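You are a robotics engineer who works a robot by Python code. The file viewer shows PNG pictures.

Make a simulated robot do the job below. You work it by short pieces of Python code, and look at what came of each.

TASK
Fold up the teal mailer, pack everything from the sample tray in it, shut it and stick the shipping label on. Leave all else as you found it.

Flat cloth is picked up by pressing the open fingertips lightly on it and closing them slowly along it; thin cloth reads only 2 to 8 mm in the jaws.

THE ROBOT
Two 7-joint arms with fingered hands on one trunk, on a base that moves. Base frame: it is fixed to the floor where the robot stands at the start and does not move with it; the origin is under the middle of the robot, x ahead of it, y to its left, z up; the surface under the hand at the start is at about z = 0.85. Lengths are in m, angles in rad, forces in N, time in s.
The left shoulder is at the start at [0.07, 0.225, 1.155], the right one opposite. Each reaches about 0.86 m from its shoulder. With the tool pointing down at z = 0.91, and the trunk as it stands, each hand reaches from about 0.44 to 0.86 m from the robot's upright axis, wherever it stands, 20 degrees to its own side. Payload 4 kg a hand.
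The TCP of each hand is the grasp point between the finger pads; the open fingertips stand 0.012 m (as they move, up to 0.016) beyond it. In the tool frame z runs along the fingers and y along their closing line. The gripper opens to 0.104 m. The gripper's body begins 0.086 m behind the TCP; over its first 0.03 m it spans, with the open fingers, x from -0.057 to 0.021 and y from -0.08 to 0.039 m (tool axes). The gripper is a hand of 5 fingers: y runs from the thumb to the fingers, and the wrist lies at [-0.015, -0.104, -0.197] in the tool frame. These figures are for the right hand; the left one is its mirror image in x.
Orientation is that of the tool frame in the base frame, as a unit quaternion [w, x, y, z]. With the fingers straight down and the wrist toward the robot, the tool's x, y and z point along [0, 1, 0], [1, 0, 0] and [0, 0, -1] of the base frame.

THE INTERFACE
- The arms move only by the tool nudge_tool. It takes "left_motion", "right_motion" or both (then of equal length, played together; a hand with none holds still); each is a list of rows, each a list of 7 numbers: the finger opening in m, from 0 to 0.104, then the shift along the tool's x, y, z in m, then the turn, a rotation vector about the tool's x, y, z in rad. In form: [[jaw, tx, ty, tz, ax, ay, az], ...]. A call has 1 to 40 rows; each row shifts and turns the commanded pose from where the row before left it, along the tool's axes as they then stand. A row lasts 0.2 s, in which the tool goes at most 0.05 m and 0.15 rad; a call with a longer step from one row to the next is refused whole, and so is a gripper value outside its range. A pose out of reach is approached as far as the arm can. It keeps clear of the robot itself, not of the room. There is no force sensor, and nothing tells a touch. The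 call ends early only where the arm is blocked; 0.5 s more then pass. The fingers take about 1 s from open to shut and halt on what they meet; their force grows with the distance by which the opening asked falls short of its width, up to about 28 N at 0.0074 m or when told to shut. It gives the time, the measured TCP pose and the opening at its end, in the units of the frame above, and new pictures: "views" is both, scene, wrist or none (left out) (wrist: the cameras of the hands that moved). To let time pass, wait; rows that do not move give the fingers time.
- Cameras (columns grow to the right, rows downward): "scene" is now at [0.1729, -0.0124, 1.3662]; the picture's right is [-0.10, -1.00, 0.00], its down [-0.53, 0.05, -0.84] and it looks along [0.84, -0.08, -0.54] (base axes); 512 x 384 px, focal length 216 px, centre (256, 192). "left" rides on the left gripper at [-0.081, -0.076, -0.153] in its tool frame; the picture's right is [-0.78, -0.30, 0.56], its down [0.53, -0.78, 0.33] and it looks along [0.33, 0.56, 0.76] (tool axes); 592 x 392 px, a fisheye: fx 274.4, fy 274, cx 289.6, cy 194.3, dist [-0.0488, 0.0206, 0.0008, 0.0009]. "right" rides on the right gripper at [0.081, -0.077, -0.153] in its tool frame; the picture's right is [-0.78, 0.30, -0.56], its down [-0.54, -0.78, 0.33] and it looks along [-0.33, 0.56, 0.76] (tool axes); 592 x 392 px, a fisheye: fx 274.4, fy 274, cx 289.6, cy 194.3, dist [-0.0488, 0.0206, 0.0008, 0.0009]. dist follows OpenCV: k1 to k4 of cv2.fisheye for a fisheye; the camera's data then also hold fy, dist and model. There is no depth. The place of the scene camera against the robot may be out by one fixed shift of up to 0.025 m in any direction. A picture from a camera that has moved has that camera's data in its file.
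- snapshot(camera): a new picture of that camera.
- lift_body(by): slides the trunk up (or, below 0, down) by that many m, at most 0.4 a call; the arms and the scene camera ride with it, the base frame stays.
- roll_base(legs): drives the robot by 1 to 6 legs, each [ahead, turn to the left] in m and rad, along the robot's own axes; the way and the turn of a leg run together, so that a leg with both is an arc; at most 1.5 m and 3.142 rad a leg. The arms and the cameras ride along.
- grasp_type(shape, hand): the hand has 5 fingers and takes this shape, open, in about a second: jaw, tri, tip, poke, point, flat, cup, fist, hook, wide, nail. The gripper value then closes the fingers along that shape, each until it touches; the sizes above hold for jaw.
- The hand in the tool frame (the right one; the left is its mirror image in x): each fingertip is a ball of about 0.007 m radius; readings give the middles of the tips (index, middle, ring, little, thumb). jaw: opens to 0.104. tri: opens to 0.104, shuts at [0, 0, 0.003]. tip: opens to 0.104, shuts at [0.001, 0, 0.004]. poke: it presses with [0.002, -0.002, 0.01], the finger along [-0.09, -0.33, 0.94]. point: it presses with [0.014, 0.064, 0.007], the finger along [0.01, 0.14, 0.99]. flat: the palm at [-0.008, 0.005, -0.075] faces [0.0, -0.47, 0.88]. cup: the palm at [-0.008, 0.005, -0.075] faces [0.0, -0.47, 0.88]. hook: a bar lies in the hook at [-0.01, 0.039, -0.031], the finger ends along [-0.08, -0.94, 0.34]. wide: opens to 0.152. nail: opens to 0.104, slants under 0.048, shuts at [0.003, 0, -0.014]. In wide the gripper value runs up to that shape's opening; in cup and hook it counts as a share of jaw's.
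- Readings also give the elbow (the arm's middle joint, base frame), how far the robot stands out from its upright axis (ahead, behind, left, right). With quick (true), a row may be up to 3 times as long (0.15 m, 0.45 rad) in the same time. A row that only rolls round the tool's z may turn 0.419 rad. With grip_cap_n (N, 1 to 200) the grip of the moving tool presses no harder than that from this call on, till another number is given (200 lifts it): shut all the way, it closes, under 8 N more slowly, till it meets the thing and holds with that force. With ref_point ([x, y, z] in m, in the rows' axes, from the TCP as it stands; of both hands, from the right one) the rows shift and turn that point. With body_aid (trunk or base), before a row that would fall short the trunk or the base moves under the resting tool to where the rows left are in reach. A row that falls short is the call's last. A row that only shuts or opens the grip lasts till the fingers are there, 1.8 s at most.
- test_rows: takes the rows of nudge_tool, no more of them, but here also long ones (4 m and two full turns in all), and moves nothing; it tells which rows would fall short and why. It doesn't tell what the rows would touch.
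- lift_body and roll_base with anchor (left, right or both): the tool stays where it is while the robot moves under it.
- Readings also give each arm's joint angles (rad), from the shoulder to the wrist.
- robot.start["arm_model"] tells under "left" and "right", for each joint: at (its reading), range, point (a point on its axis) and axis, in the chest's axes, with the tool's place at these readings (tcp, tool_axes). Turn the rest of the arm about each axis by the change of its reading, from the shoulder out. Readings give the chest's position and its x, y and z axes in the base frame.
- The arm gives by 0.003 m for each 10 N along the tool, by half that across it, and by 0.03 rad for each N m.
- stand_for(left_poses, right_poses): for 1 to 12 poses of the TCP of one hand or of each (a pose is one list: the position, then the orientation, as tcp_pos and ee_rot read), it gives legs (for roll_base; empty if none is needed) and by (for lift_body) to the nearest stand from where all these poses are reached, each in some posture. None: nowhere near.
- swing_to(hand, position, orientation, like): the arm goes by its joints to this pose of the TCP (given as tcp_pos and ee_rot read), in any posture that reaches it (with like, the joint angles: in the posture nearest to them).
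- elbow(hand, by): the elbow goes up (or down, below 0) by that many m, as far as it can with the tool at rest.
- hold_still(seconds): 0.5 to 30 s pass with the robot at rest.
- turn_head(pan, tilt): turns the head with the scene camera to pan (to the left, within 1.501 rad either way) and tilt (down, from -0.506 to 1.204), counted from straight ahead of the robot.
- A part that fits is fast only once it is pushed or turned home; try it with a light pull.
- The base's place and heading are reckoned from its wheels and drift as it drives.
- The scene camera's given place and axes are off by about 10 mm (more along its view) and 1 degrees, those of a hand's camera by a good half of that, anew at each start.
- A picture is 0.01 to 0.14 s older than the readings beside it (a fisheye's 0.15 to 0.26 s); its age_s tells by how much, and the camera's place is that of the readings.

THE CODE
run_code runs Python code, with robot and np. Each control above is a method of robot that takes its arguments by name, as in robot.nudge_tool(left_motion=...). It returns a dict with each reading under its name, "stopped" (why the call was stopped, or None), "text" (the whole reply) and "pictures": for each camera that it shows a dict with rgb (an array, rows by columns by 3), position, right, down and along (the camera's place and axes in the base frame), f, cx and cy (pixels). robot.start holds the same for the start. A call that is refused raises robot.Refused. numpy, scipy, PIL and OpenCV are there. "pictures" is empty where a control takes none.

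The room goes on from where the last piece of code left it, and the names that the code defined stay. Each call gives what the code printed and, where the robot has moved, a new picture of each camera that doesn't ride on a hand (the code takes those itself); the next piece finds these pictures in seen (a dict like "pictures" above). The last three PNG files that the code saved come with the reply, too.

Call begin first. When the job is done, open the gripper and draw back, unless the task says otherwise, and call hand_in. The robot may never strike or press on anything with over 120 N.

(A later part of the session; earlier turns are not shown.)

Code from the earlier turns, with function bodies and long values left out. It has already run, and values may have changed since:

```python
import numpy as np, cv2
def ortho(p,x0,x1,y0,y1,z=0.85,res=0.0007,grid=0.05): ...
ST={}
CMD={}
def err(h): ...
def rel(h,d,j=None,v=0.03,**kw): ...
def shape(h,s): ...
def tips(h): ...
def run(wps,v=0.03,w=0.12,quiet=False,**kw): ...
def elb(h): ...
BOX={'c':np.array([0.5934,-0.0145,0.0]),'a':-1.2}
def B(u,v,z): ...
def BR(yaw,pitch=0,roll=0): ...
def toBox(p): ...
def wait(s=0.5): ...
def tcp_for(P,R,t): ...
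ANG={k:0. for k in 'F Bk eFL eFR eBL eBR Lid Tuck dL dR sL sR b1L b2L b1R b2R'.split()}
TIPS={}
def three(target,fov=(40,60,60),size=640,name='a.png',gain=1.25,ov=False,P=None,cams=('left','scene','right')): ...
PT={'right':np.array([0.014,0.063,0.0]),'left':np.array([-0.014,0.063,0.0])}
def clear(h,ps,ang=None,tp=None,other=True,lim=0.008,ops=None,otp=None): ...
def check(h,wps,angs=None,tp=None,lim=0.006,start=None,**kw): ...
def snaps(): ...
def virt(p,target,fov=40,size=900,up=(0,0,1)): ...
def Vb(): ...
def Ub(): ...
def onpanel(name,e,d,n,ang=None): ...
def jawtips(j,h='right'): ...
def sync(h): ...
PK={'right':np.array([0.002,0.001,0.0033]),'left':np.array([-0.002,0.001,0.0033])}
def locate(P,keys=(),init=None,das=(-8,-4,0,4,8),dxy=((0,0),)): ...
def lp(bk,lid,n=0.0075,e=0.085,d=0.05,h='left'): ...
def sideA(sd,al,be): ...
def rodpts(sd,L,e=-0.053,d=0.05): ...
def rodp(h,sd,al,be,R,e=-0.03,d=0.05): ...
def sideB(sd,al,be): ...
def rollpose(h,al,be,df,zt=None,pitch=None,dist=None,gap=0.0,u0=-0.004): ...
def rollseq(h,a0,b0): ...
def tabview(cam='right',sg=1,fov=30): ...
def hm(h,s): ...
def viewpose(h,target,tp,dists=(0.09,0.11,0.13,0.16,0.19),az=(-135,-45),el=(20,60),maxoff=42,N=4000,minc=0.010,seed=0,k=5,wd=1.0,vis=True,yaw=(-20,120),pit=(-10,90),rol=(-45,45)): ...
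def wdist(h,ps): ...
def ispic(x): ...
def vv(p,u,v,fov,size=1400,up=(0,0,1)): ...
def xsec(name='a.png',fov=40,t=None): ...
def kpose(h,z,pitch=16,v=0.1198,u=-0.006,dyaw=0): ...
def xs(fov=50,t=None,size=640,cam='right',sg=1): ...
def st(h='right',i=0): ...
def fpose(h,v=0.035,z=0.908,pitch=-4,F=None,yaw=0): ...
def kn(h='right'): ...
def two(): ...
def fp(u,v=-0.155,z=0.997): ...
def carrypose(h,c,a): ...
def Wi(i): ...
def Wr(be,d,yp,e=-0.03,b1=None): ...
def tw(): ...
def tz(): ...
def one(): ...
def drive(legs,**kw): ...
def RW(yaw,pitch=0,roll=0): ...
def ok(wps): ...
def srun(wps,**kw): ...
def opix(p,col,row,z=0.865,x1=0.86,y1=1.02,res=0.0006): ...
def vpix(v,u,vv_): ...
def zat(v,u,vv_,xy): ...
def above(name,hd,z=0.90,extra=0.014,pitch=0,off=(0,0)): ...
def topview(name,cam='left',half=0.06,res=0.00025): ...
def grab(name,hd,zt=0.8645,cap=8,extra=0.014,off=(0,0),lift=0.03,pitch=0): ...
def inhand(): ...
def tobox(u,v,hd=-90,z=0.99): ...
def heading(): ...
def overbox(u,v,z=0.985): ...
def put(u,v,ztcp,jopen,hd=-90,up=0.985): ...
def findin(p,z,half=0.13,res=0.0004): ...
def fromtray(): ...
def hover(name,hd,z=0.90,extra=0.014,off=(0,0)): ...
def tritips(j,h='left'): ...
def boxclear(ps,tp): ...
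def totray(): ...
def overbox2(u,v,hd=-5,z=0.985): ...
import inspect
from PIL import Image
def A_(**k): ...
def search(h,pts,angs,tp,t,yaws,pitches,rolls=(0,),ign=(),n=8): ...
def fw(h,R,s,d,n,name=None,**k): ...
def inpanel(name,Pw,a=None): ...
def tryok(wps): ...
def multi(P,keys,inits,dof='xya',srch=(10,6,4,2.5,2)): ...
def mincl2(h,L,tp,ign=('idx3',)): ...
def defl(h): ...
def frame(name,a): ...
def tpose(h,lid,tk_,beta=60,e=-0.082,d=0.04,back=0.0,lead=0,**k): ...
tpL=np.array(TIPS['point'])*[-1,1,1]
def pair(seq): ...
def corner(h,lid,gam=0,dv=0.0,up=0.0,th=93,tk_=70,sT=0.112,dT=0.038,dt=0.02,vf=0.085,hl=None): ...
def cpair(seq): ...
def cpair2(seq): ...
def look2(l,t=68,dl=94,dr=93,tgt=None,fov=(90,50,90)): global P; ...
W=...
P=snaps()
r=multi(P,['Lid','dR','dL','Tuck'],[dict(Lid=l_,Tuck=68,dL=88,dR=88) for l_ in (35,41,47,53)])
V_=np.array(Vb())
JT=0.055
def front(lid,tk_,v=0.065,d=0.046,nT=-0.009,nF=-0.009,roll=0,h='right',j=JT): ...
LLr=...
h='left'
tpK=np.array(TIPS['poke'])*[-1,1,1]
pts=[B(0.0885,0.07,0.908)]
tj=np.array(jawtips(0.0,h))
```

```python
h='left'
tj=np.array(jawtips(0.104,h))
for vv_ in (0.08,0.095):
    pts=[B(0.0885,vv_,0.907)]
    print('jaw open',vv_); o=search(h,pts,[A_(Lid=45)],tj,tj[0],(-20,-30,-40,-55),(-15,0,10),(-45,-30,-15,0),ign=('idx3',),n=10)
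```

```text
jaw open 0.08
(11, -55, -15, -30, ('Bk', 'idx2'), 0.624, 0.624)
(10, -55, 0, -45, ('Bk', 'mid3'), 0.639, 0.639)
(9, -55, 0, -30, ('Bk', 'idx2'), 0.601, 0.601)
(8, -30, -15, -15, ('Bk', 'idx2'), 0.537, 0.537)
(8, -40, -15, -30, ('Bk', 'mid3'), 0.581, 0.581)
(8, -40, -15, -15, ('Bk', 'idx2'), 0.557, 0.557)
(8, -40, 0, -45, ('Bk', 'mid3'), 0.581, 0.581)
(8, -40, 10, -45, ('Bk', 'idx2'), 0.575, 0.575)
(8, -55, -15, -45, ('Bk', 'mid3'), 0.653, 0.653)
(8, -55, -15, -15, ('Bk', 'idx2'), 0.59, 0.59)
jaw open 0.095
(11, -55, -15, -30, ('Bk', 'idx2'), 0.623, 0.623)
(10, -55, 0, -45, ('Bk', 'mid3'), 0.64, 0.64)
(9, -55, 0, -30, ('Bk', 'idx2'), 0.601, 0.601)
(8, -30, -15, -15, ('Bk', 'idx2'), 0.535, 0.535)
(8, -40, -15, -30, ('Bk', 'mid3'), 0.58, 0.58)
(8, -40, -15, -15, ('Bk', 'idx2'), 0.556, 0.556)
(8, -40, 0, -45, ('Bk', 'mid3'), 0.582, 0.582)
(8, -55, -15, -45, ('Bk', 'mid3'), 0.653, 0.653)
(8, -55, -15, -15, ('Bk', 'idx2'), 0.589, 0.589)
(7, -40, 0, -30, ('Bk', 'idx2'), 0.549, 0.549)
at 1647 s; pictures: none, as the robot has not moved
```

```python
h='left'
tjL=np.array(jawtips(0.104,'left'))
RB=BR(-40,0,-30)
def bstop(v=0.08,gap=0.0,z=0.907): return (tcp_for(np.array(B(0.0885+gap,v,z)),RB,tjL[0]),RB,0.104)
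bs=bstop()
for v_,ro in ((0.065,0),(0.05,0),(0.06,15),(0.06,25)):
    LLr=[front(45,64,v_,nT=-0.03,nF=-0.028,roll=ro),front(45,64,v_,nT=-0.011,nF=-0.014,roll=ro),front(47,78,v_,nF=-0.013,roll=ro),front(49,92,v_,nF=-0.012,roll=ro),front(51,107,v_,nF=-0.010,roll=ro),front(59,107,v_,roll=ro),front(67,107,v_,roll=ro)]
    print(v_,ro,[min([c[2] for c in clear('right',x[0][:2],x[1],jawtips(JT,'right'),lim=0.1,ops=bs[:2],otp=tjL) if c[0]=='OTHER']+[100]) for x in LLr], clear('right',LLr[-1][0][:2],LLr[-1][1],jawtips(JT,'right'),lim=0.006,other=False))
    mid=(np.array([0.42,-0.08,1.07]),BR(20,15,25),JT)
    print('   ',tryok({'right':[mid]+[x[0] for x in LLr]}))
print(tryok({'left':[(bs[0]+[0.005,0.01,0.07],RB,0.104),bs]}))
print(np.round(ST['right_joint angles'],2),np.round(ST['left_joint angles'],2))
```

```text
0.065 0 [65, 62, 64, 66, 65, 75, 78] [('F', 'th3', 2), ('Lid', 'idx3', -2), ('Lid', 'mid3', -2), ('Lid', 'ring3', 0), ('Tuck', 'th3', -2)]
     row 1 (row 1: joint 3 at its end (1 is at the shoulder); short by 0.004 m and 0.052 rad; another post
0.05 0 [80, 77, 79, 80, 79, 86, 91] [('F', 'th3', 2), ('Lid', 'idx3', -2), ('Lid', 'mid3', -2), ('Lid', 'ring3', 0), ('Tuck', 'th3', -2)]
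     row 1 (row 1: joint 3 at its end (1 is at the shoulder); short by 0.004 m and 0.052 rad; another post
0.06 15 [76, 81, 82, 84, 78, 82, 83] [('F', 'th3', 2), ('Lid', 'idx3', -1), ('Lid', 'mid3', -4), ('Lid', 'ring3', -4), ('Lid', 'lit3', 2), ('Tuck', 'th3', -2)]
     row 1 (row 1: joint 3 at its end (1 is at the shoulder); short by 0.004 m and 0.052 rad; another post
0.06 25 [76, 84, 86, 88, 78, 82, 83] [('F', 'th3', 2), ('Lid', 'idx3', 0), ('Lid', 'mid3', -5), ('Lid', 'ring3', -7), ('Lid', 'lit3', -2), ('Lid', 'palm', 5), ('Tuck', 'palm', 6), ('Tuck', 'th3', -2)]
     row 1 (row 1: joint 3 at its end (1 is at the shoulder); short by 0.004 m and 0.052 rad; another post
ok
[ 1.4   0.89 -1.56  1.24  0.2   1.21  1.07] [ 0.51  0.83 -0.22  1.61  2.49 -1.07 -1.51]
at 1647 s; pictures: scene
```

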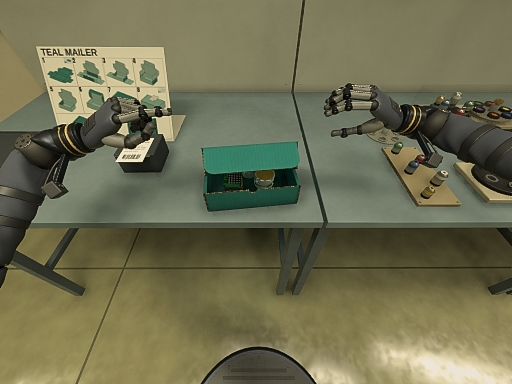

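```python
h='left'
shape(h,'jaw')
wl=[(bs[0]+[0.008,0.02,0.08],RB,0.104),(bstop(gap=0.008)[0],RB,0.104)]
print(check(h,wl,tp=tjL,lim=0.008))
srun({h:wl},v=0.025,w=0.1)
v_=0.065
LLr=[front(45,64,v_,nT=-0.03,nF=-0.028),front(45,64,v_,nT=-0.011,nF=-0.014),front(47,78,v_,nF=-0.013),front(49,92,v_,nF=-0.012),front(51,107,v_,nF=-0.010),front(59,107,v_),front(67,107,v_)]
for nm,mid in dict(a=[(np.array([0.44,-0.20,1.05]),BR(20,30,30),JT),(np.array([0.41,-0.05,1.05]),BR(10,25,5),JT)],b=[(np.array([0.43,-0.15,1.05]),BR(10,30,30),JT)],c=[(np.array([0.44,-0.12,1.06]),BR(10,25,15),JT)]).items():
    print(nm,check('right',mid+[LLr[0][0]],tp=jawtips(JT,'right'),lim=0.008),tryok({'right':mid+[x[0] for x in LLr]}))
```

```text
None
left at [0.546  0.1322 0.9043] err mm [-1.2  0.4 -2. ] deg [-0.1 -0.  -0.1] open 0.1012
a None ok
b None ok
c None ok
at 1653 s; pictures: scene
```

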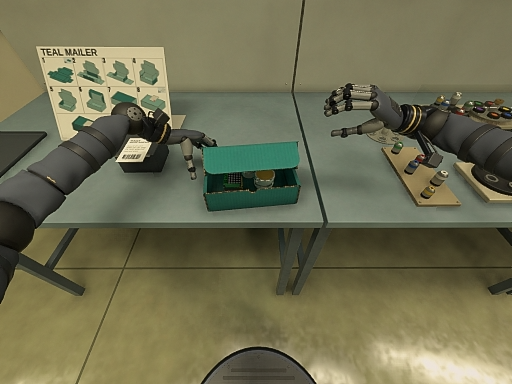

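```python
mid=[(np.array([0.44,-0.20,1.05]),BR(20,30,30),JT),(np.array([0.41,-0.05,1.05]),BR(10,25,5),JT)]
srun({'right':mid+[LLr[0][0]]},v=0.03,w=0.1)
print(elb('right'))
P=snaps()
r=multi(P,['Lid','Tuck'],[dict(Lid=l_,Tuck=64) for l_ in (42,46)])
ANG.update(r[0][0]); BOX.update(r[0][1])
print(toBox(tips('left')[0]))
tt=np.array(tips('right')); print(inpanel('Tuck',tt[4]),inpanel('Lid',tt[1]))
three(B(0.0,0.05,0.96),fov=(75,50,70),P=P,ov=True)
```

```text
right at [0.4433 0.0612 1.0494] err mm [ 0.2 -1.9 -1.3] deg [-0.4 -0.3 -0.3] open 0.0555
[ 0.2412 -0.2429  1.3421]
track c [0.5022 0.0048 0.    ] a 5.4 d {'x': -2.0, 'y': 0.9, 'a': -0.4} {'Lid': 45.0, 'Tuck': 62.8} n 803 med 0.44
track c [0.5022 0.0048 0.    ] a 5.4 d {'x': -2.0, 'y': 0.9, 'a': -0.4} {'Lid': 45.0, 'Tuck': 62.7} n 802 med 0.43
[0.0954 0.081  0.906 ]
[ 0.062   0.0473 -0.0258] [ 0.0509  0.1567 -0.0271]
at 1658 s; pictures: scene, a.png
```

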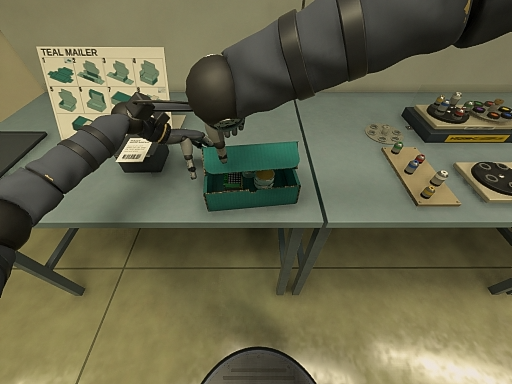

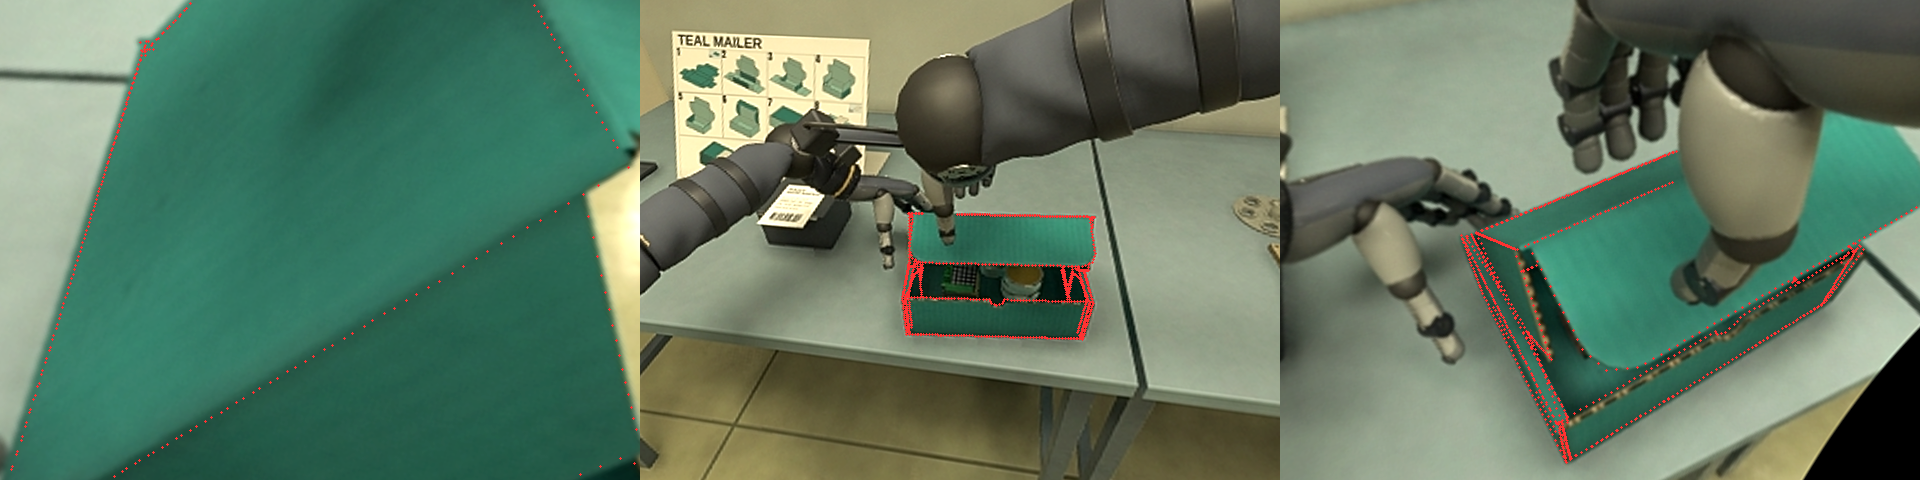

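```python
BOX['c']=np.array([0.503,0.0045,0]); BOX['a']=5.45
srun({'left':[bstop(gap=-0.0005)]},v=0.005)
LLr=[front(45,63,v_,nT=-0.011,nF=-0.015),front(47,77,v_,nF=-0.014),front(49,92,v_,nF=-0.013)]
srun({'right':[LLr[0][0]]},v=0.012,w=0.08)
srun({'right':[x[0] for x in LLr[1:]]},v=0.005,w=0.05)
def look3(l,t):
    global P,r
    P=snaps()
    r=multi(P,['Lid','Tuck'],[dict(Lid=l_,Tuck=t_) for l_,t_ in ((l,t),(l+4,t-10),(l-3,t+6))])
    ANG.update(r[0][0]); BOX.update(r[0][1])
    print(toBox(tips('left')[0]),err('left'))
    tt=np.array(tips('right')); print(inpanel('Tuck',tt[4]),inpanel('Lid',tt[1]), toBox(onpanel('Tuck',0,0.067,0)))
    three(B(-0.04,0.07,0.95),fov=(75,40,55),P=P,ov=True)
look3(49,88)
```

```text
left at [0.5364 0.1317 0.9052] err mm [-1.3  0.2 -1.1] deg [ 0.   0.1 -0.2] open 0.1012
right at [0.4487 0.065  1.0273] err mm [-0.6  0.4 -2.3] deg [ 0.2 -0.3 -0. ] open 0.0555
right at [0.4517 0.0643 1.0032] err mm [-0.2 -0.6 -1.4] deg [0.  0.2 0.2] open 0.0567
track c [0.5013 0.0064 0.    ] a 5.4 d {'x': -1.7, 'y': 1.9, 'a': -0.1} {'Lid': 49.0, 'Tuck': 88.4} n 668 med 0.47
track c [0.5013 0.0063 0.    ] a 5.4 d {'x': -1.7, 'y': 1.8, 'a': -0.1} {'Lid': 49.0, 'Tuck': 88.3} n 666 med 0.48
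track c [0.5013 0.0064 0.    ] a 5.4 d {'x': -1.7, 'y': 1.9, 'a': -0.1} {'Lid': 49.0, 'Tuck': 88.4} n 667 med 0.47
[0.0862 0.0787 0.9061] (array([-0.0016, -0.0002, -0.001 ]), array([-0.1048, -0.0229, -0.2254]))
[ 0.0616  0.0492 -0.0042] [ 0.0516  0.1216 -0.0113] [-0.0862  0.      0.972 ]
at 1662 s; pictures: scene, a.png
```

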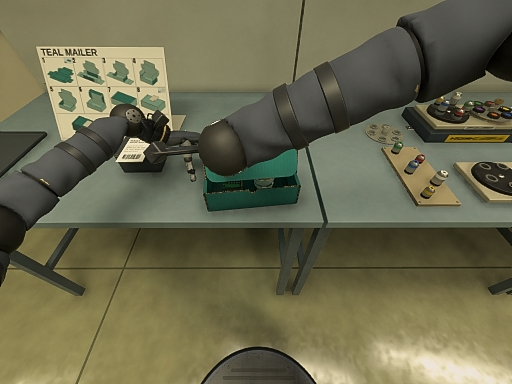

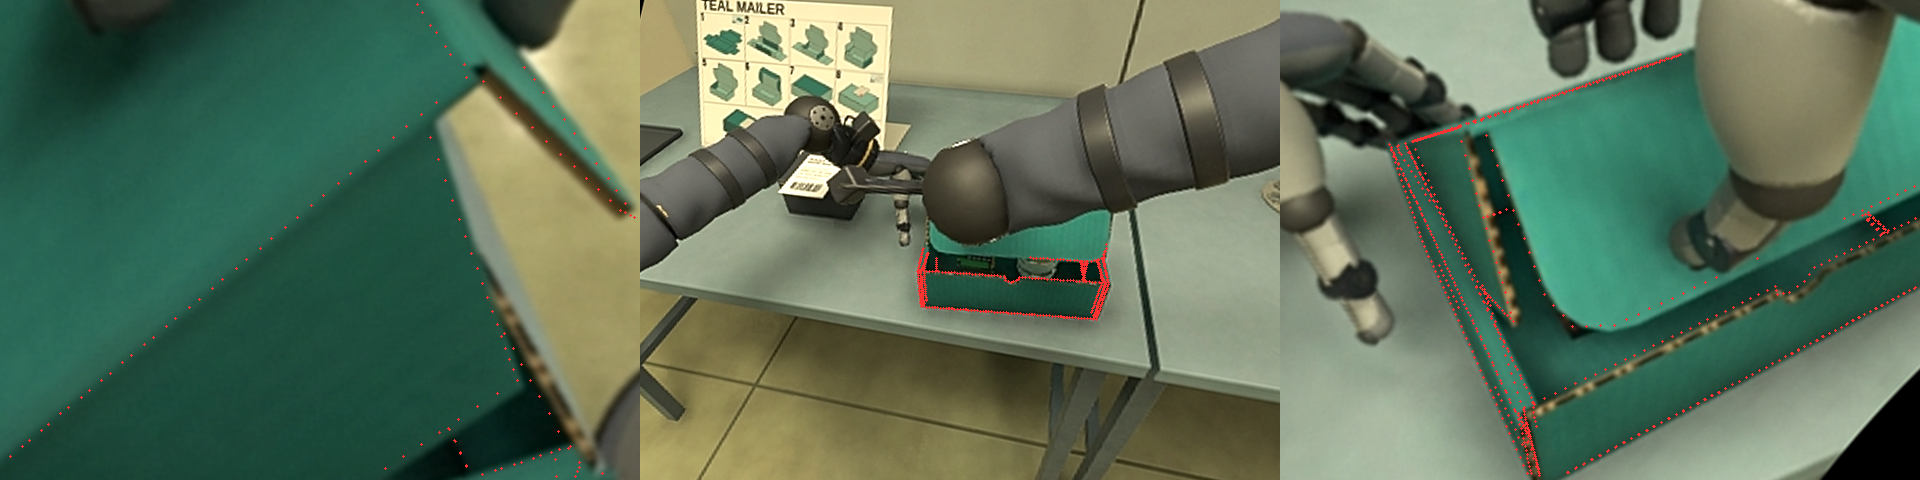

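```python
BOX['c']=np.array([0.503,0.0045,0]); BOX['a']=5.45
LLr=[front(51,102,v_,nF=-0.012),front(54,109,v_,nF=-0.010),front(60,110,v_,nF=-0.009)]
srun({'right':[x[0] for x in LLr]},v=0.004,w=0.05)
look3(60,106)
```

```text
right at [0.4526 0.0644 0.9682] err mm [-1.  -0.6 -1.6] deg [-0.2  0.2 -0.1] open 0.0559
track c [0.5029 0.0067 0.    ] a 5.4 d {'x': -0.1, 'y': 2.2, 'a': -0.0} {'Lid': 61.0, 'Tuck': 100.3} n 426 med 0.42
track c [0.5029 0.0068 0.    ] a 5.5 d {'x': -0.1, 'y': 2.3, 'a': 0.0} {'Lid': 61.0, 'Tuck': 100.1} n 426 med 0.41
track c [0.5028 0.007  0.    ] a 5.4 d {'x': -0.2, 'y': 2.5, 'a': -0.3} {'Lid': 57.3, 'Tuck': 101.8} n 421 med 0.44
[0.0843 0.0807 0.9068] (array([ 0.0014, -0.0001,  0.0007]), array([-0.2674, -0.2209,  0.2169]))
[ 0.062   0.0479 -0.0019] [ 0.0513  0.1032 -0.0073] [-0.0796  0.      0.9315]
at 1664 s; pictures: scene, a.png
```

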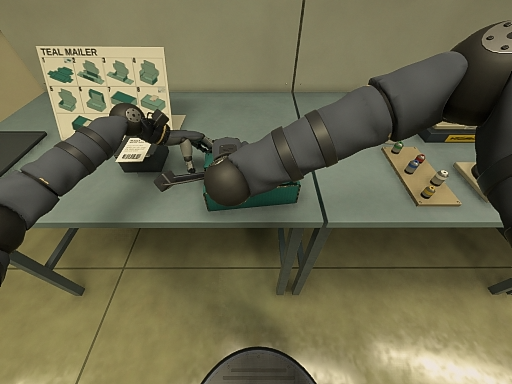

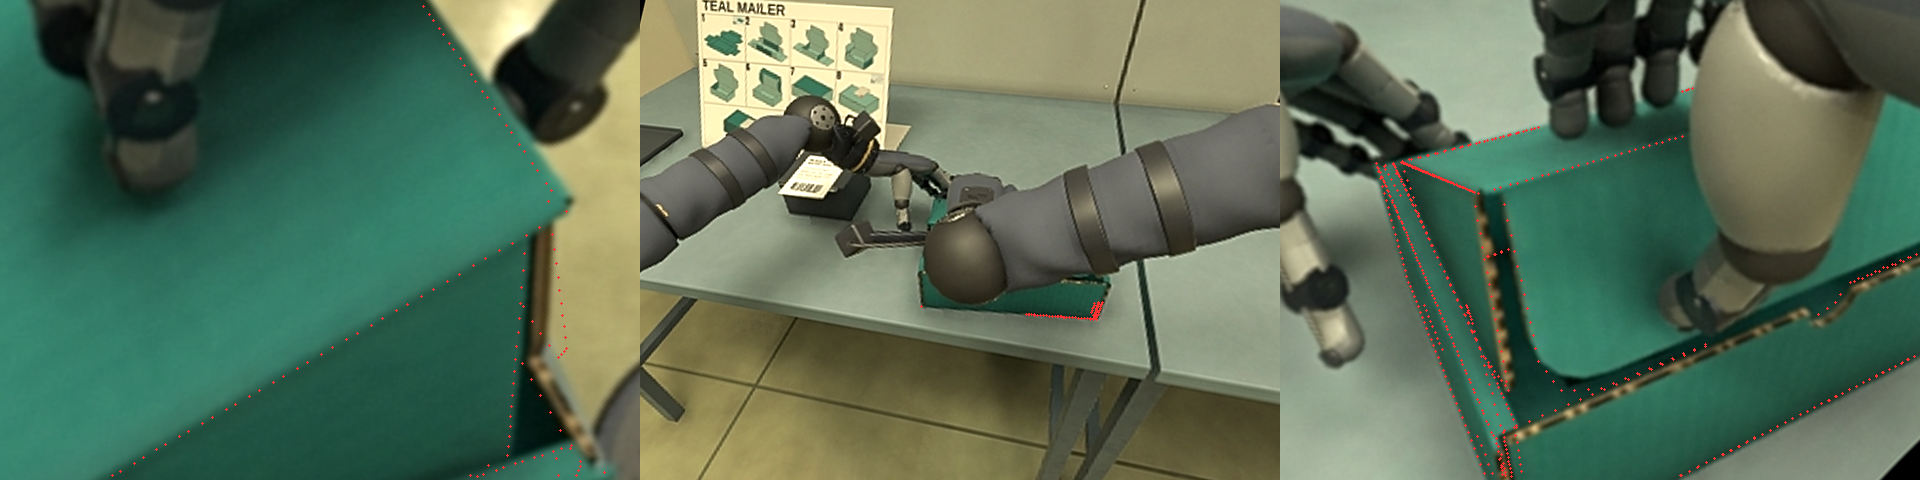

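```python
r=multi(P,['Lid','Tuck'],[dict(Lid=61,Tuck=t_) for t_ in (104,106,108,110)],srch=(4,2.5,2))
ANG.update(r[1][0]); BOX.update(r[1][1])
print(toBox(onpanel('Tuck',0,0.067,0)))
three(B(-0.07,0.10,0.935),fov=(35,40,28),P=P,ov=True)
```

```text
track c [0.5028 0.0068 0.    ] a 5.4 d {'x': -0.1, 'y': 0.0, 'a': -0.1} {'Lid': 61.0, 'Tuck': 105.8} n 428 med 0.42
track c [0.5028 0.0067 0.    ] a 5.4 d {'x': -0.1, 'y': 0.0, 'a': -0.1} {'Lid': 61.0, 'Tuck': 105.9} n 428 med 0.41
track c [0.5028 0.0067 0.    ] a 5.4 d {'x': -0.1, 'y': 0.0, 'a': -0.1} {'Lid': 61.0, 'Tuck': 105.9} n 428 med 0.42
track c [0.5028 0.0067 0.    ] a 5.4 d {'x': -0.1, 'y': 0.0, 'a': -0.1} {'Lid': 61.0, 'Tuck': 105.8} n 427 med 0.42
[-0.0733 -0.      0.9299]
at 1664 s; pictures: a.png
```

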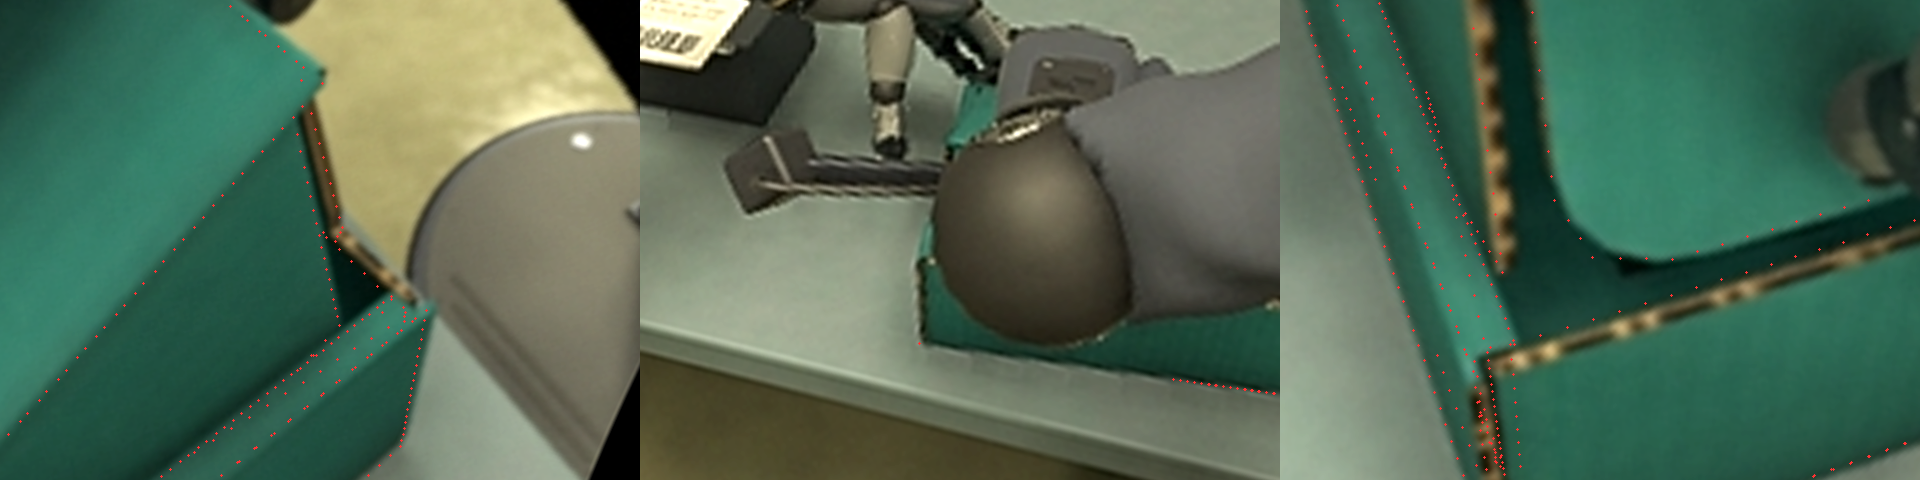

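```python
BOX['c']=np.array([0.503,0.0045,0]); BOX['a']=5.45
LLr=[front(59.5,114,v_,nF=-0.009),front(63,114,v_,nF=-0.009),front(66,114,v_,nF=-0.009)]
print(clear('right',LLr[-1][0][:2],LLr[-1][1],jawtips(JT,'right'),lim=0.008,other=False))
srun({'right':[x[0] for x in LLr]},v=0.003,w=0.05)
P=snaps()
r=multi(P,['Lid','Tuck'],[dict(Lid=l_,Tuck=109) for l_ in (64,67)],srch=(6,4,2.5,2))
ANG.update(r[1][0]); BOX.update(r[1][1])
print(toBox(onpanel('Tuck',0,0.067,0)),toBox(tips('right')[4]))
three(B(-0.07,0.08,0.935),fov=(45,40,40),P=P,ov=False)
```

```text
[('F', 'th3', 3), ('Lid', 'idx3', -2), ('Lid', 'mid3', -2), ('Lid', 'ring3', 0), ('Tuck', 'th3', -2)]
right at [0.4508 0.0658 0.9542] err mm [-2.2  0.9 -1.7] deg [-0.4  0.2  0.1] open 0.0551
track c [0.5013 0.0084 0.    ] a 6.1 d {'x': -1.7, 'y': 3.9, 'a': 2.2} {'Lid': 64.0, 'Tuck': 105.8} n 471 med 0.59
track c [0.5015 0.0078 0.    ] a 6.6 d {'x': -1.5, 'y': 3.3, 'a': 3.9} {'Lid': 66.4, 'Tuck': 112.1} n 462 med 0.55
[-0.0658  0.      0.9155] [-0.0723  0.0635  0.9345]
at 1666 s; pictures: scene, a.png
```

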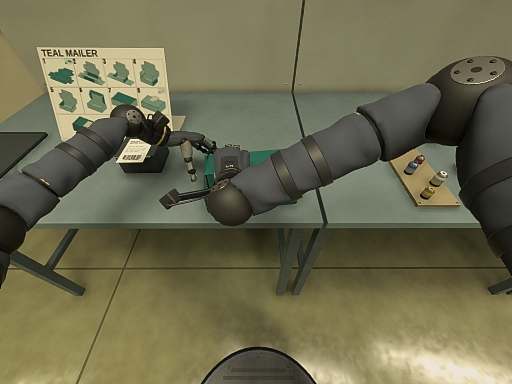

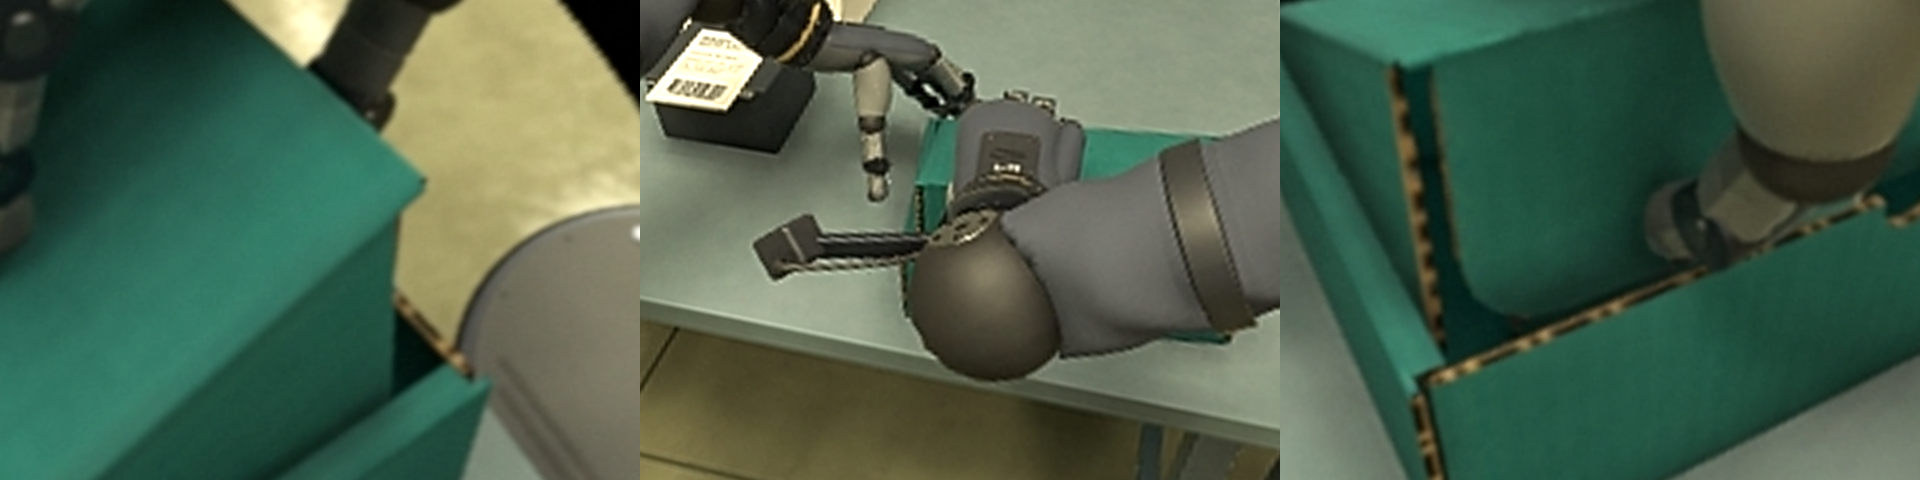

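```python
BOX['c']=np.array([0.503,0.0048,0]); BOX['a']=5.45
h='right'
def lidpress(lid,pit,j,s=0.104,v=0.054,n=-0.009):
    a=A_(Lid=lid,Tuck=100); R=BR(0,pit); tj=np.array(jawtips(j,h))
    return (np.array(onpanel('Lid',v,s,n,a))-R@tj[1],R,j),a
p_,R_=CMD[h][0],CMD[h][1]
f0=p_+R_@np.array(jawtips(JT,h))[1]
print(inpanel('Lid',f0,A_(Lid=66)),np.degrees(np.arcsin(R_[2,1])))
s0=inpanel('Lid',f0,A_(Lid=66))[1]
LLr=[lidpress(66.5,19,JT,s=s0),lidpress(68,16,0.085,s=s0),lidpress(74,14,0.085,s=s0),lidpress(80,12,0.085,s=s0)]
for x in LLr: print([c for c in clear(h,x[0][:2],x[1],jawtips(x[0][2],h),lim=0.008) if c[0]!='Lid'])
srun({h:[LLr[0][0]]},v=0.006,w=0.05)
srun({h:[LLr[1][0]]},v=0.005,w=0.05)
srun({h:[x[0] for x in LLr[2:]]},v=0.005,w=0.05)
P=snaps()
r=multi(P,['Lid','Tuck'],[dict(Lid=l_,Tuck=96) for l_ in (76,80)],srch=(6,4,2.5,2))
three(B(-0.05,0.08,0.935),fov=(60,40,55),P=P,ov=False)
```

```text
[ 0.0536  0.0995 -0.0078] 29.824483252205823
[('Tuck', 'th3', -5)]
[]
[]
[]
right at [0.4514 0.0645 0.9618] err mm [ 0.4 -0.6 -0.7] deg [-0.4 -0.3 -0.2] open 0.0567
right at [0.4351 0.0624 0.9565] err mm [-0.1 -1.1 -1.2] deg [-0.  -0.5 -0.2] open 0.0854
right at [0.4276 0.0629 0.9391] err mm [-0.   0.  -2.3] deg [-0.1 -0.5 -0.1] open 0.086
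track c [0.4971 0.0072 0.    ] a 8.0 d {'x': -5.9, 'y': 2.4, 'a': 8.7} {'Lid': 79.7, 'Tuck': 107.1} n 397 med 0.40
track c [0.497  0.0072 0.    ] a 8.0 d {'x': -6.0, 'y': 2.4, 'a': 8.5} {'Lid': 79.9, 'Tuck': 83.8} n 435 med 0.45
at 1671 s; pictures: scene, a.png
```

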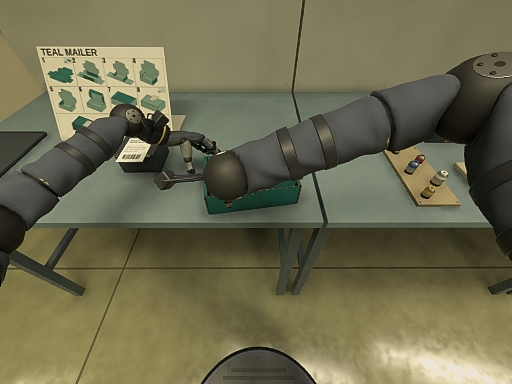

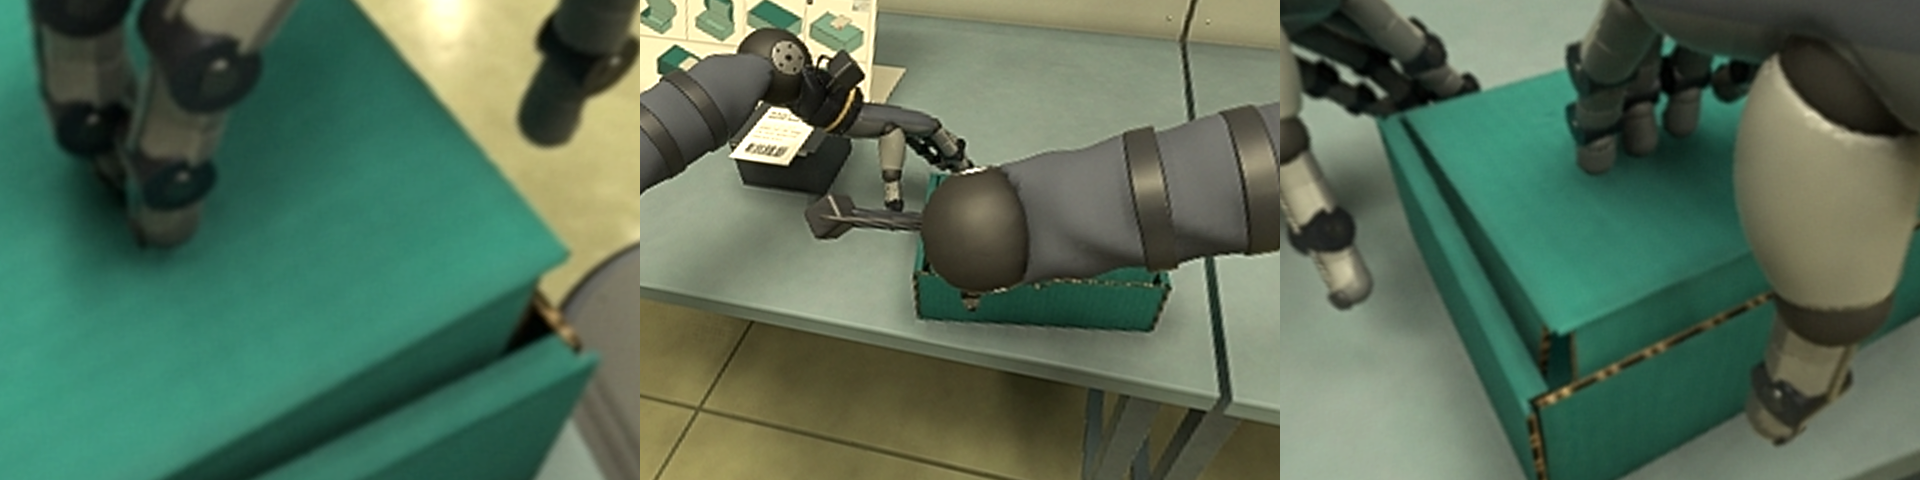

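```python
h='right'
ANG.update(Lid=80,Tuck=94); BOX.update(r[0][1])
tt=np.array(tips(h)); print(toBox(tt[1]),inpanel('Lid',tt[1]))
rel(h,[-0.001,0,-0.010],v=0.004)
rel(h,[0,0,-0.006],v=0.003)
tt=np.array(tips(h)); print(toBox(tt[1]))
P=snaps()
r=multi(P,['Lid'],[dict(Lid=l_,Tuck=90) for l_ in (87,90)],srch=(6,4,2.5,2))
three(B(-0.05,0.08,0.925),fov=(60,40,55),P=P,ov=False)
```

```text
[-0.011   0.0505  0.947 ] [ 0.0505  0.0901 -0.0091]
right at [0.4263 0.0617 0.9305] err mm [-0.4 -1.1 -0.9] deg [-0.2 -0.4 -0.1] open 0.0861
right at [0.427  0.0628 0.9242] err mm [ 0.4 -0.1 -1.2] deg [-0.2 -0.4 -0.1] open 0.0863
[-0.014   0.052   0.9303]
track c [0.4972 0.0074 0.    ] a 8.1 d {'x': 0.0, 'y': 0.2, 'a': 0.0} {'Lid': 87.9} n 410 med 0.61
track c [0.4967 0.0075 0.    ] a 8.3 d {'x': -0.4, 'y': 0.3, 'a': 0.9} {'Lid': 89.6} n 419 med 0.62
at 1673 s; pictures: scene, a.png
```

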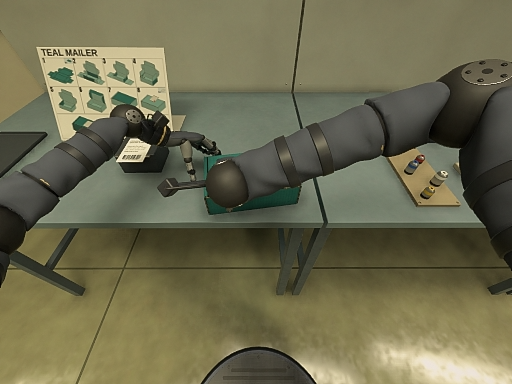

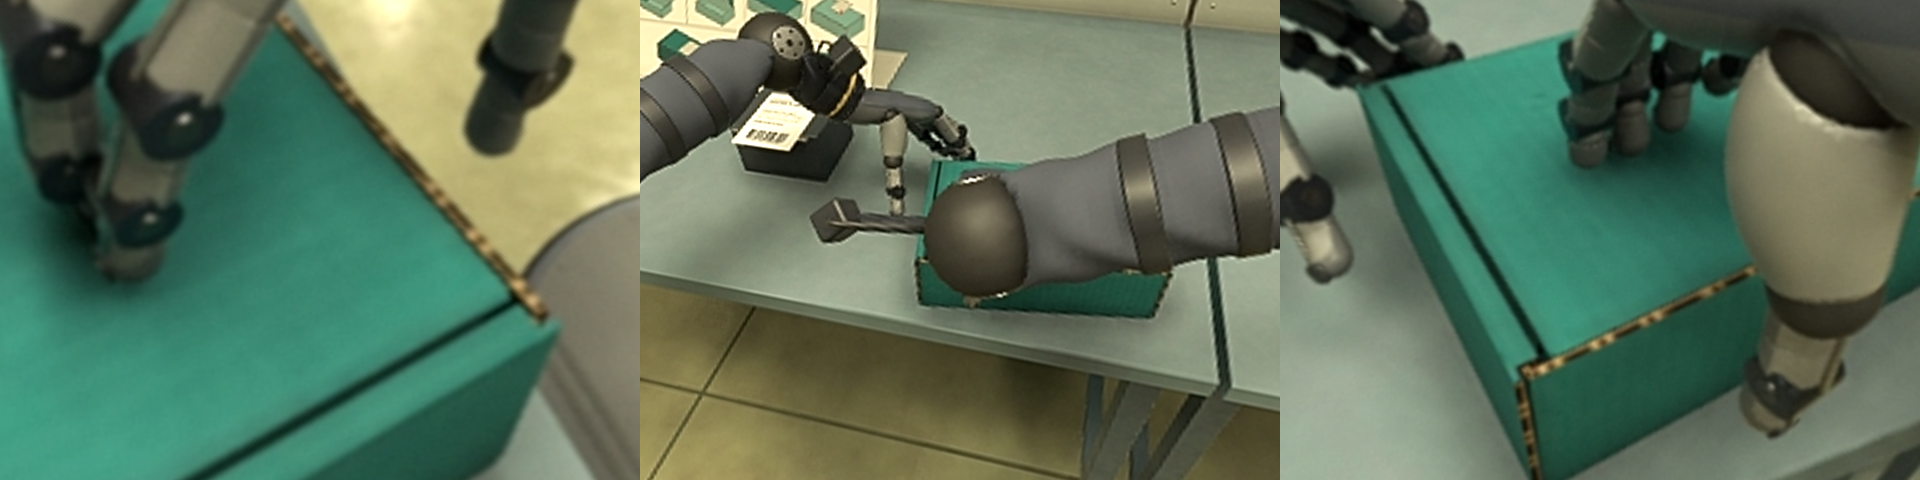

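```python
h='right'
rel(h,[0,0,-0.002],v=0.002)
wait(3)
print(err(h))
P0=snaps()
rel(h,[0,0,0.012],v=0.003)
rel(h,[0,0,0.02],v=0.01)
wait(2)
P=snaps()
r=multi(P,['Lid'],[dict(Lid=l_,Tuck=90) for l_ in (84,87,90)],srch=(6,4,2.5,2))
three(B(-0.05,0.08,0.925),fov=(60,40,55),P=P,ov=False)
```

```text
right at [0.427  0.0625 0.9245] err mm [ 0.3 -0.4  1.1] deg [ 0.  -0.4 -0.2] open 0.086
(array([-0.0001, -0.    ,  0.0011]), array([-0.1083, -0.6087, -0.3362]))
right at [0.426  0.0623 0.9347] err mm [-0.6 -0.5 -0.7] deg [-0.1 -0.  -0.2] open 0.0864
right at [0.4258 0.061  0.9526] err mm [-0.8 -1.9 -2.8] deg [-0.1 -0.  -0.2] open 0.0864
track c [0.4958 0.0084 0.    ] a 7.6 d {'x': -1.3, 'y': 1.2, 'a': -1.4} {'Lid': 89.1} n 490 med 0.55
track c [0.4958 0.0084 0.    ] a 7.6 d {'x': -1.3, 'y': 1.2, 'a': -1.3} {'Lid': 89.1} n 490 med 0.55
track c [0.4957 0.0084 0.    ] a 7.6 d {'x': -1.4, 'y': 1.2, 'a': -1.5} {'Lid': 89.1} n 489 med 0.58
at 1680 s; pictures: scene, a.png
```

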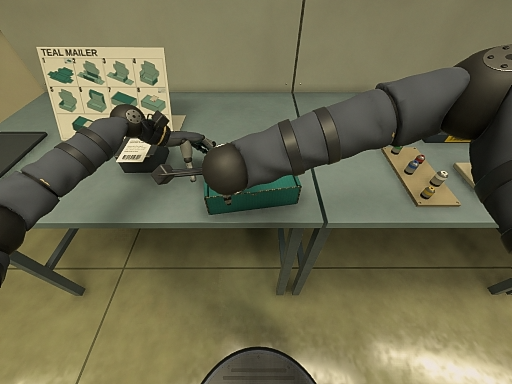

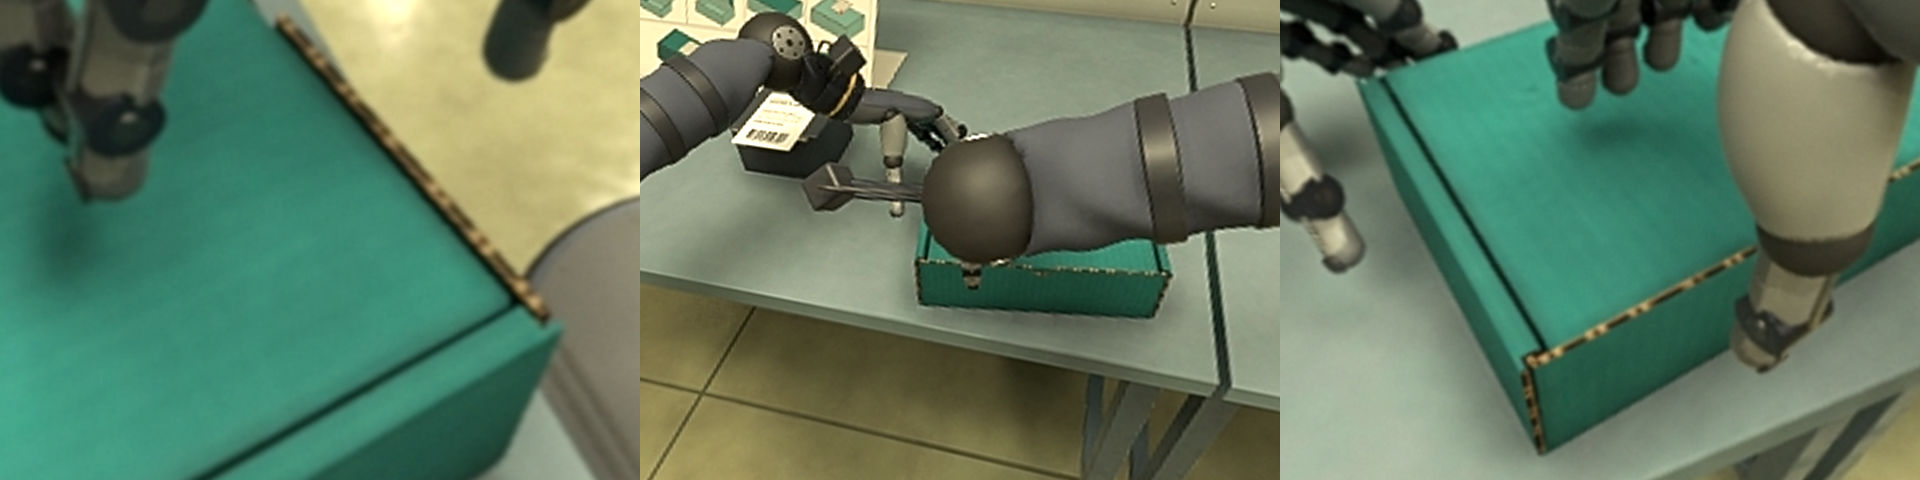

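```python
P1=P
wait(25)
P=snaps()
t_=B(-0.075,0.11,0.925)
ims=[virt(Q[c],t_,16,480) for c in ('left','right') for Q in (P1,P)]
ims=[i if isinstance(i,np.ndarray) else i['rgb'] for i in ims]
Image.fromarray(np.clip(np.hstack(ims)*1.3,0,255).astype(np.uint8)).save('a.png')
```

```text
at 1705 s; pictures: scene, a.png
```

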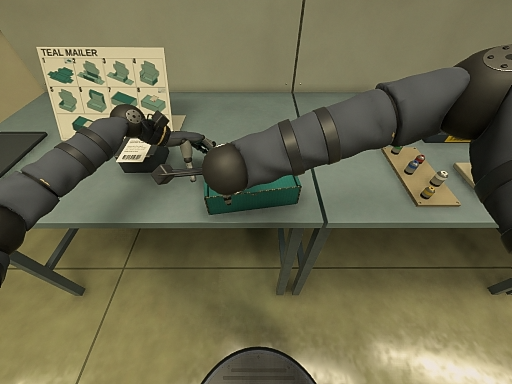

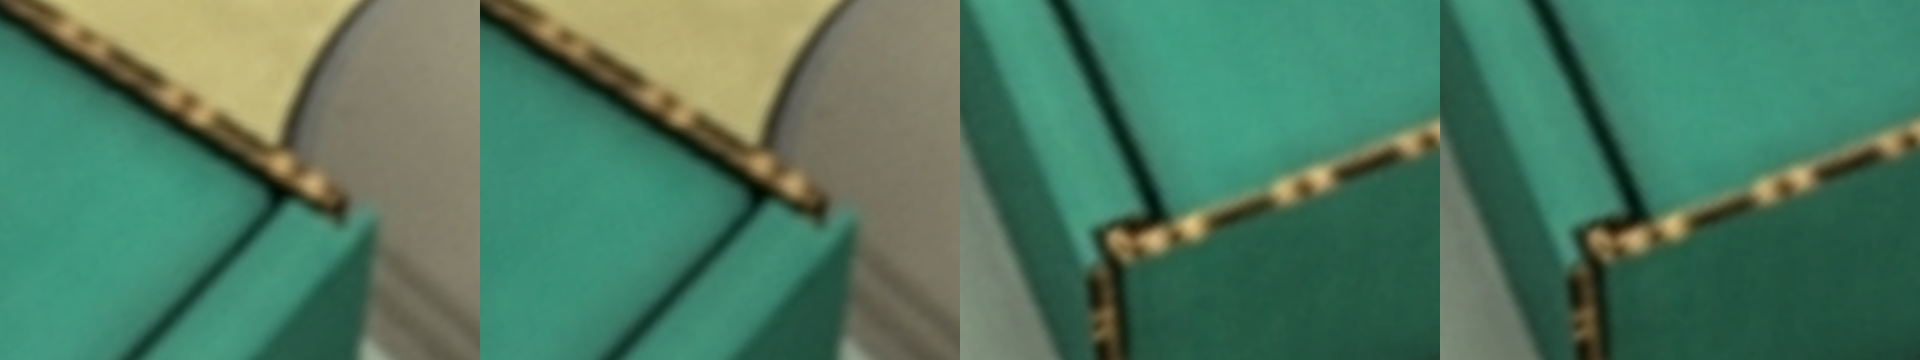

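```python
ANG.update(Lid=90,Tuck=90,dL=90,dR=90); BOX.update(r[0][1])
h='left'
rel(h,[0.006,0.003,0.0],v=0.01,quiet=True)
rel(h,[0,0,0.11],v=0.03,quiet=True)
h='right'
wps={h:[(CMD[h][0]+[-0.01,0,0.05],CMD[h][1],0.06),(np.array([0.41,-0.08,1.03]),BR(5,25,5),0.06),(np.array([0.42,-0.25,1.05]),BR(15,30,30),0.06)]}
srun(wps,v=0.035,w=0.1)
P=snaps()
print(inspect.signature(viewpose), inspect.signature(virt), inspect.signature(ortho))
r=multi(P,['Lid'],[dict(Lid=90)],srch=(6,4,2.5,2))
v1=virt(P['scene'],[0.80,0.5,0.98],38,900); v1=v1 if isinstance(v1,np.ndarray) else v1['rgb']
v2=virt(P['scene'],[0.60,0.35,0.92],20,900); v2=v2 if isinstance(v2,np.ndarray) else v2['rgb']
Image.fromarray(np.hstack([v1,v2]).astype(np.uint8)).save('a.png')
```

```text
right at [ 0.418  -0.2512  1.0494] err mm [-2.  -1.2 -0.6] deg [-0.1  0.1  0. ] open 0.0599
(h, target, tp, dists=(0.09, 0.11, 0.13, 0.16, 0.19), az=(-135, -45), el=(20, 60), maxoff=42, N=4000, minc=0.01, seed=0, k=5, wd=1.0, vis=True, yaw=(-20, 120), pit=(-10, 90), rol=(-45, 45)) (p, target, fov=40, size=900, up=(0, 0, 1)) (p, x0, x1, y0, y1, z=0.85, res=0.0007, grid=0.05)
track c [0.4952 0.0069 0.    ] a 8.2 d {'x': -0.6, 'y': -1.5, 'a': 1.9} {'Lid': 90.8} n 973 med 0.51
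at 1711 s; pictures: scene, a.png
```

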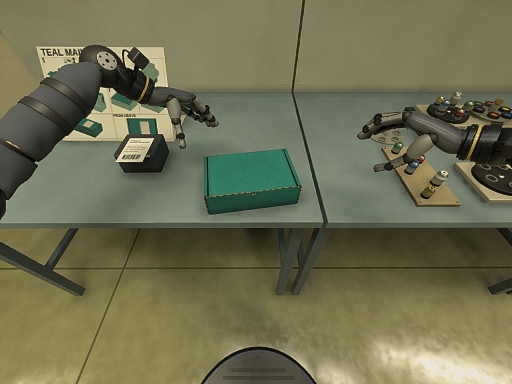

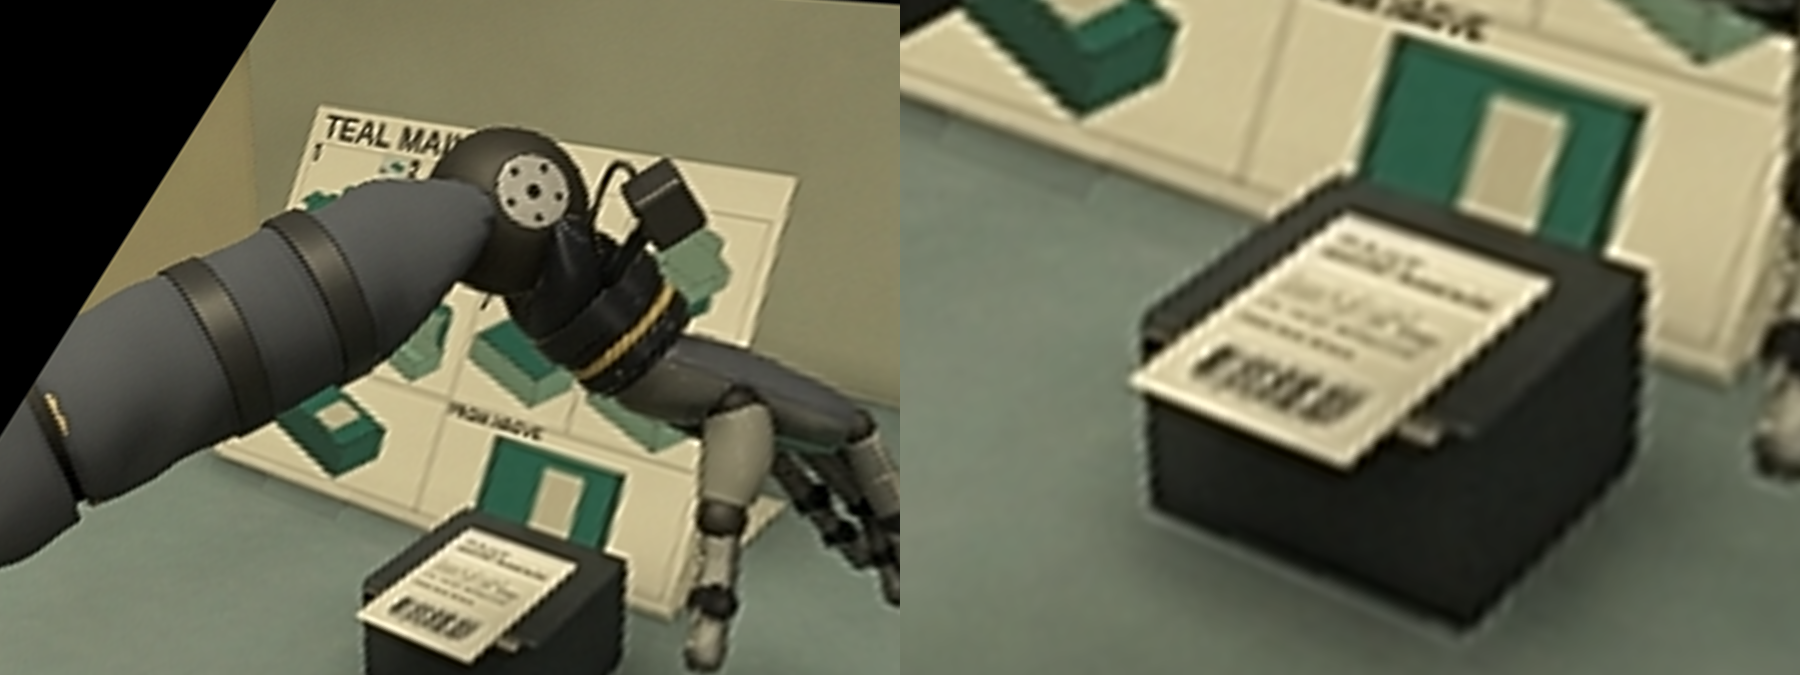

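```python
h='left'
wps={h:[(np.array([0.52,0.25,1.04]),RW(-20,10,-15),0.104),(np.array([0.62,0.42,1.02]),RW(-15,20,0),0.104)]}
print(check(h,wps[h],tp=tjL,lim=0.03))
srun(wps,v=0.035,w=0.1)
PA=snaps()
def V(p,t,fov,size=900,up=(0,0,1)):
    v=virt(p,t,fov,size,up); return v if isinstance(v,np.ndarray) else v['rgb']
Image.fromarray(np.hstack([V(PA['left'],[0.78,0.5,0.95],65),V(PA['left'],[0.61,0.35,0.92],50)]).astype(np.uint8)).save('a.png')
Image.fromarray(PA['left']['rgb']).resize((1184,784),Image.LANCZOS).save('b.png')
```

```text
None
left at [0.6199 0.4219 1.018 ] err mm [-0.1  1.9 -2. ] deg [-0.2  0.3 -0. ] open 0.1027
at 1713 s; pictures: scene, a.png, b.png
```

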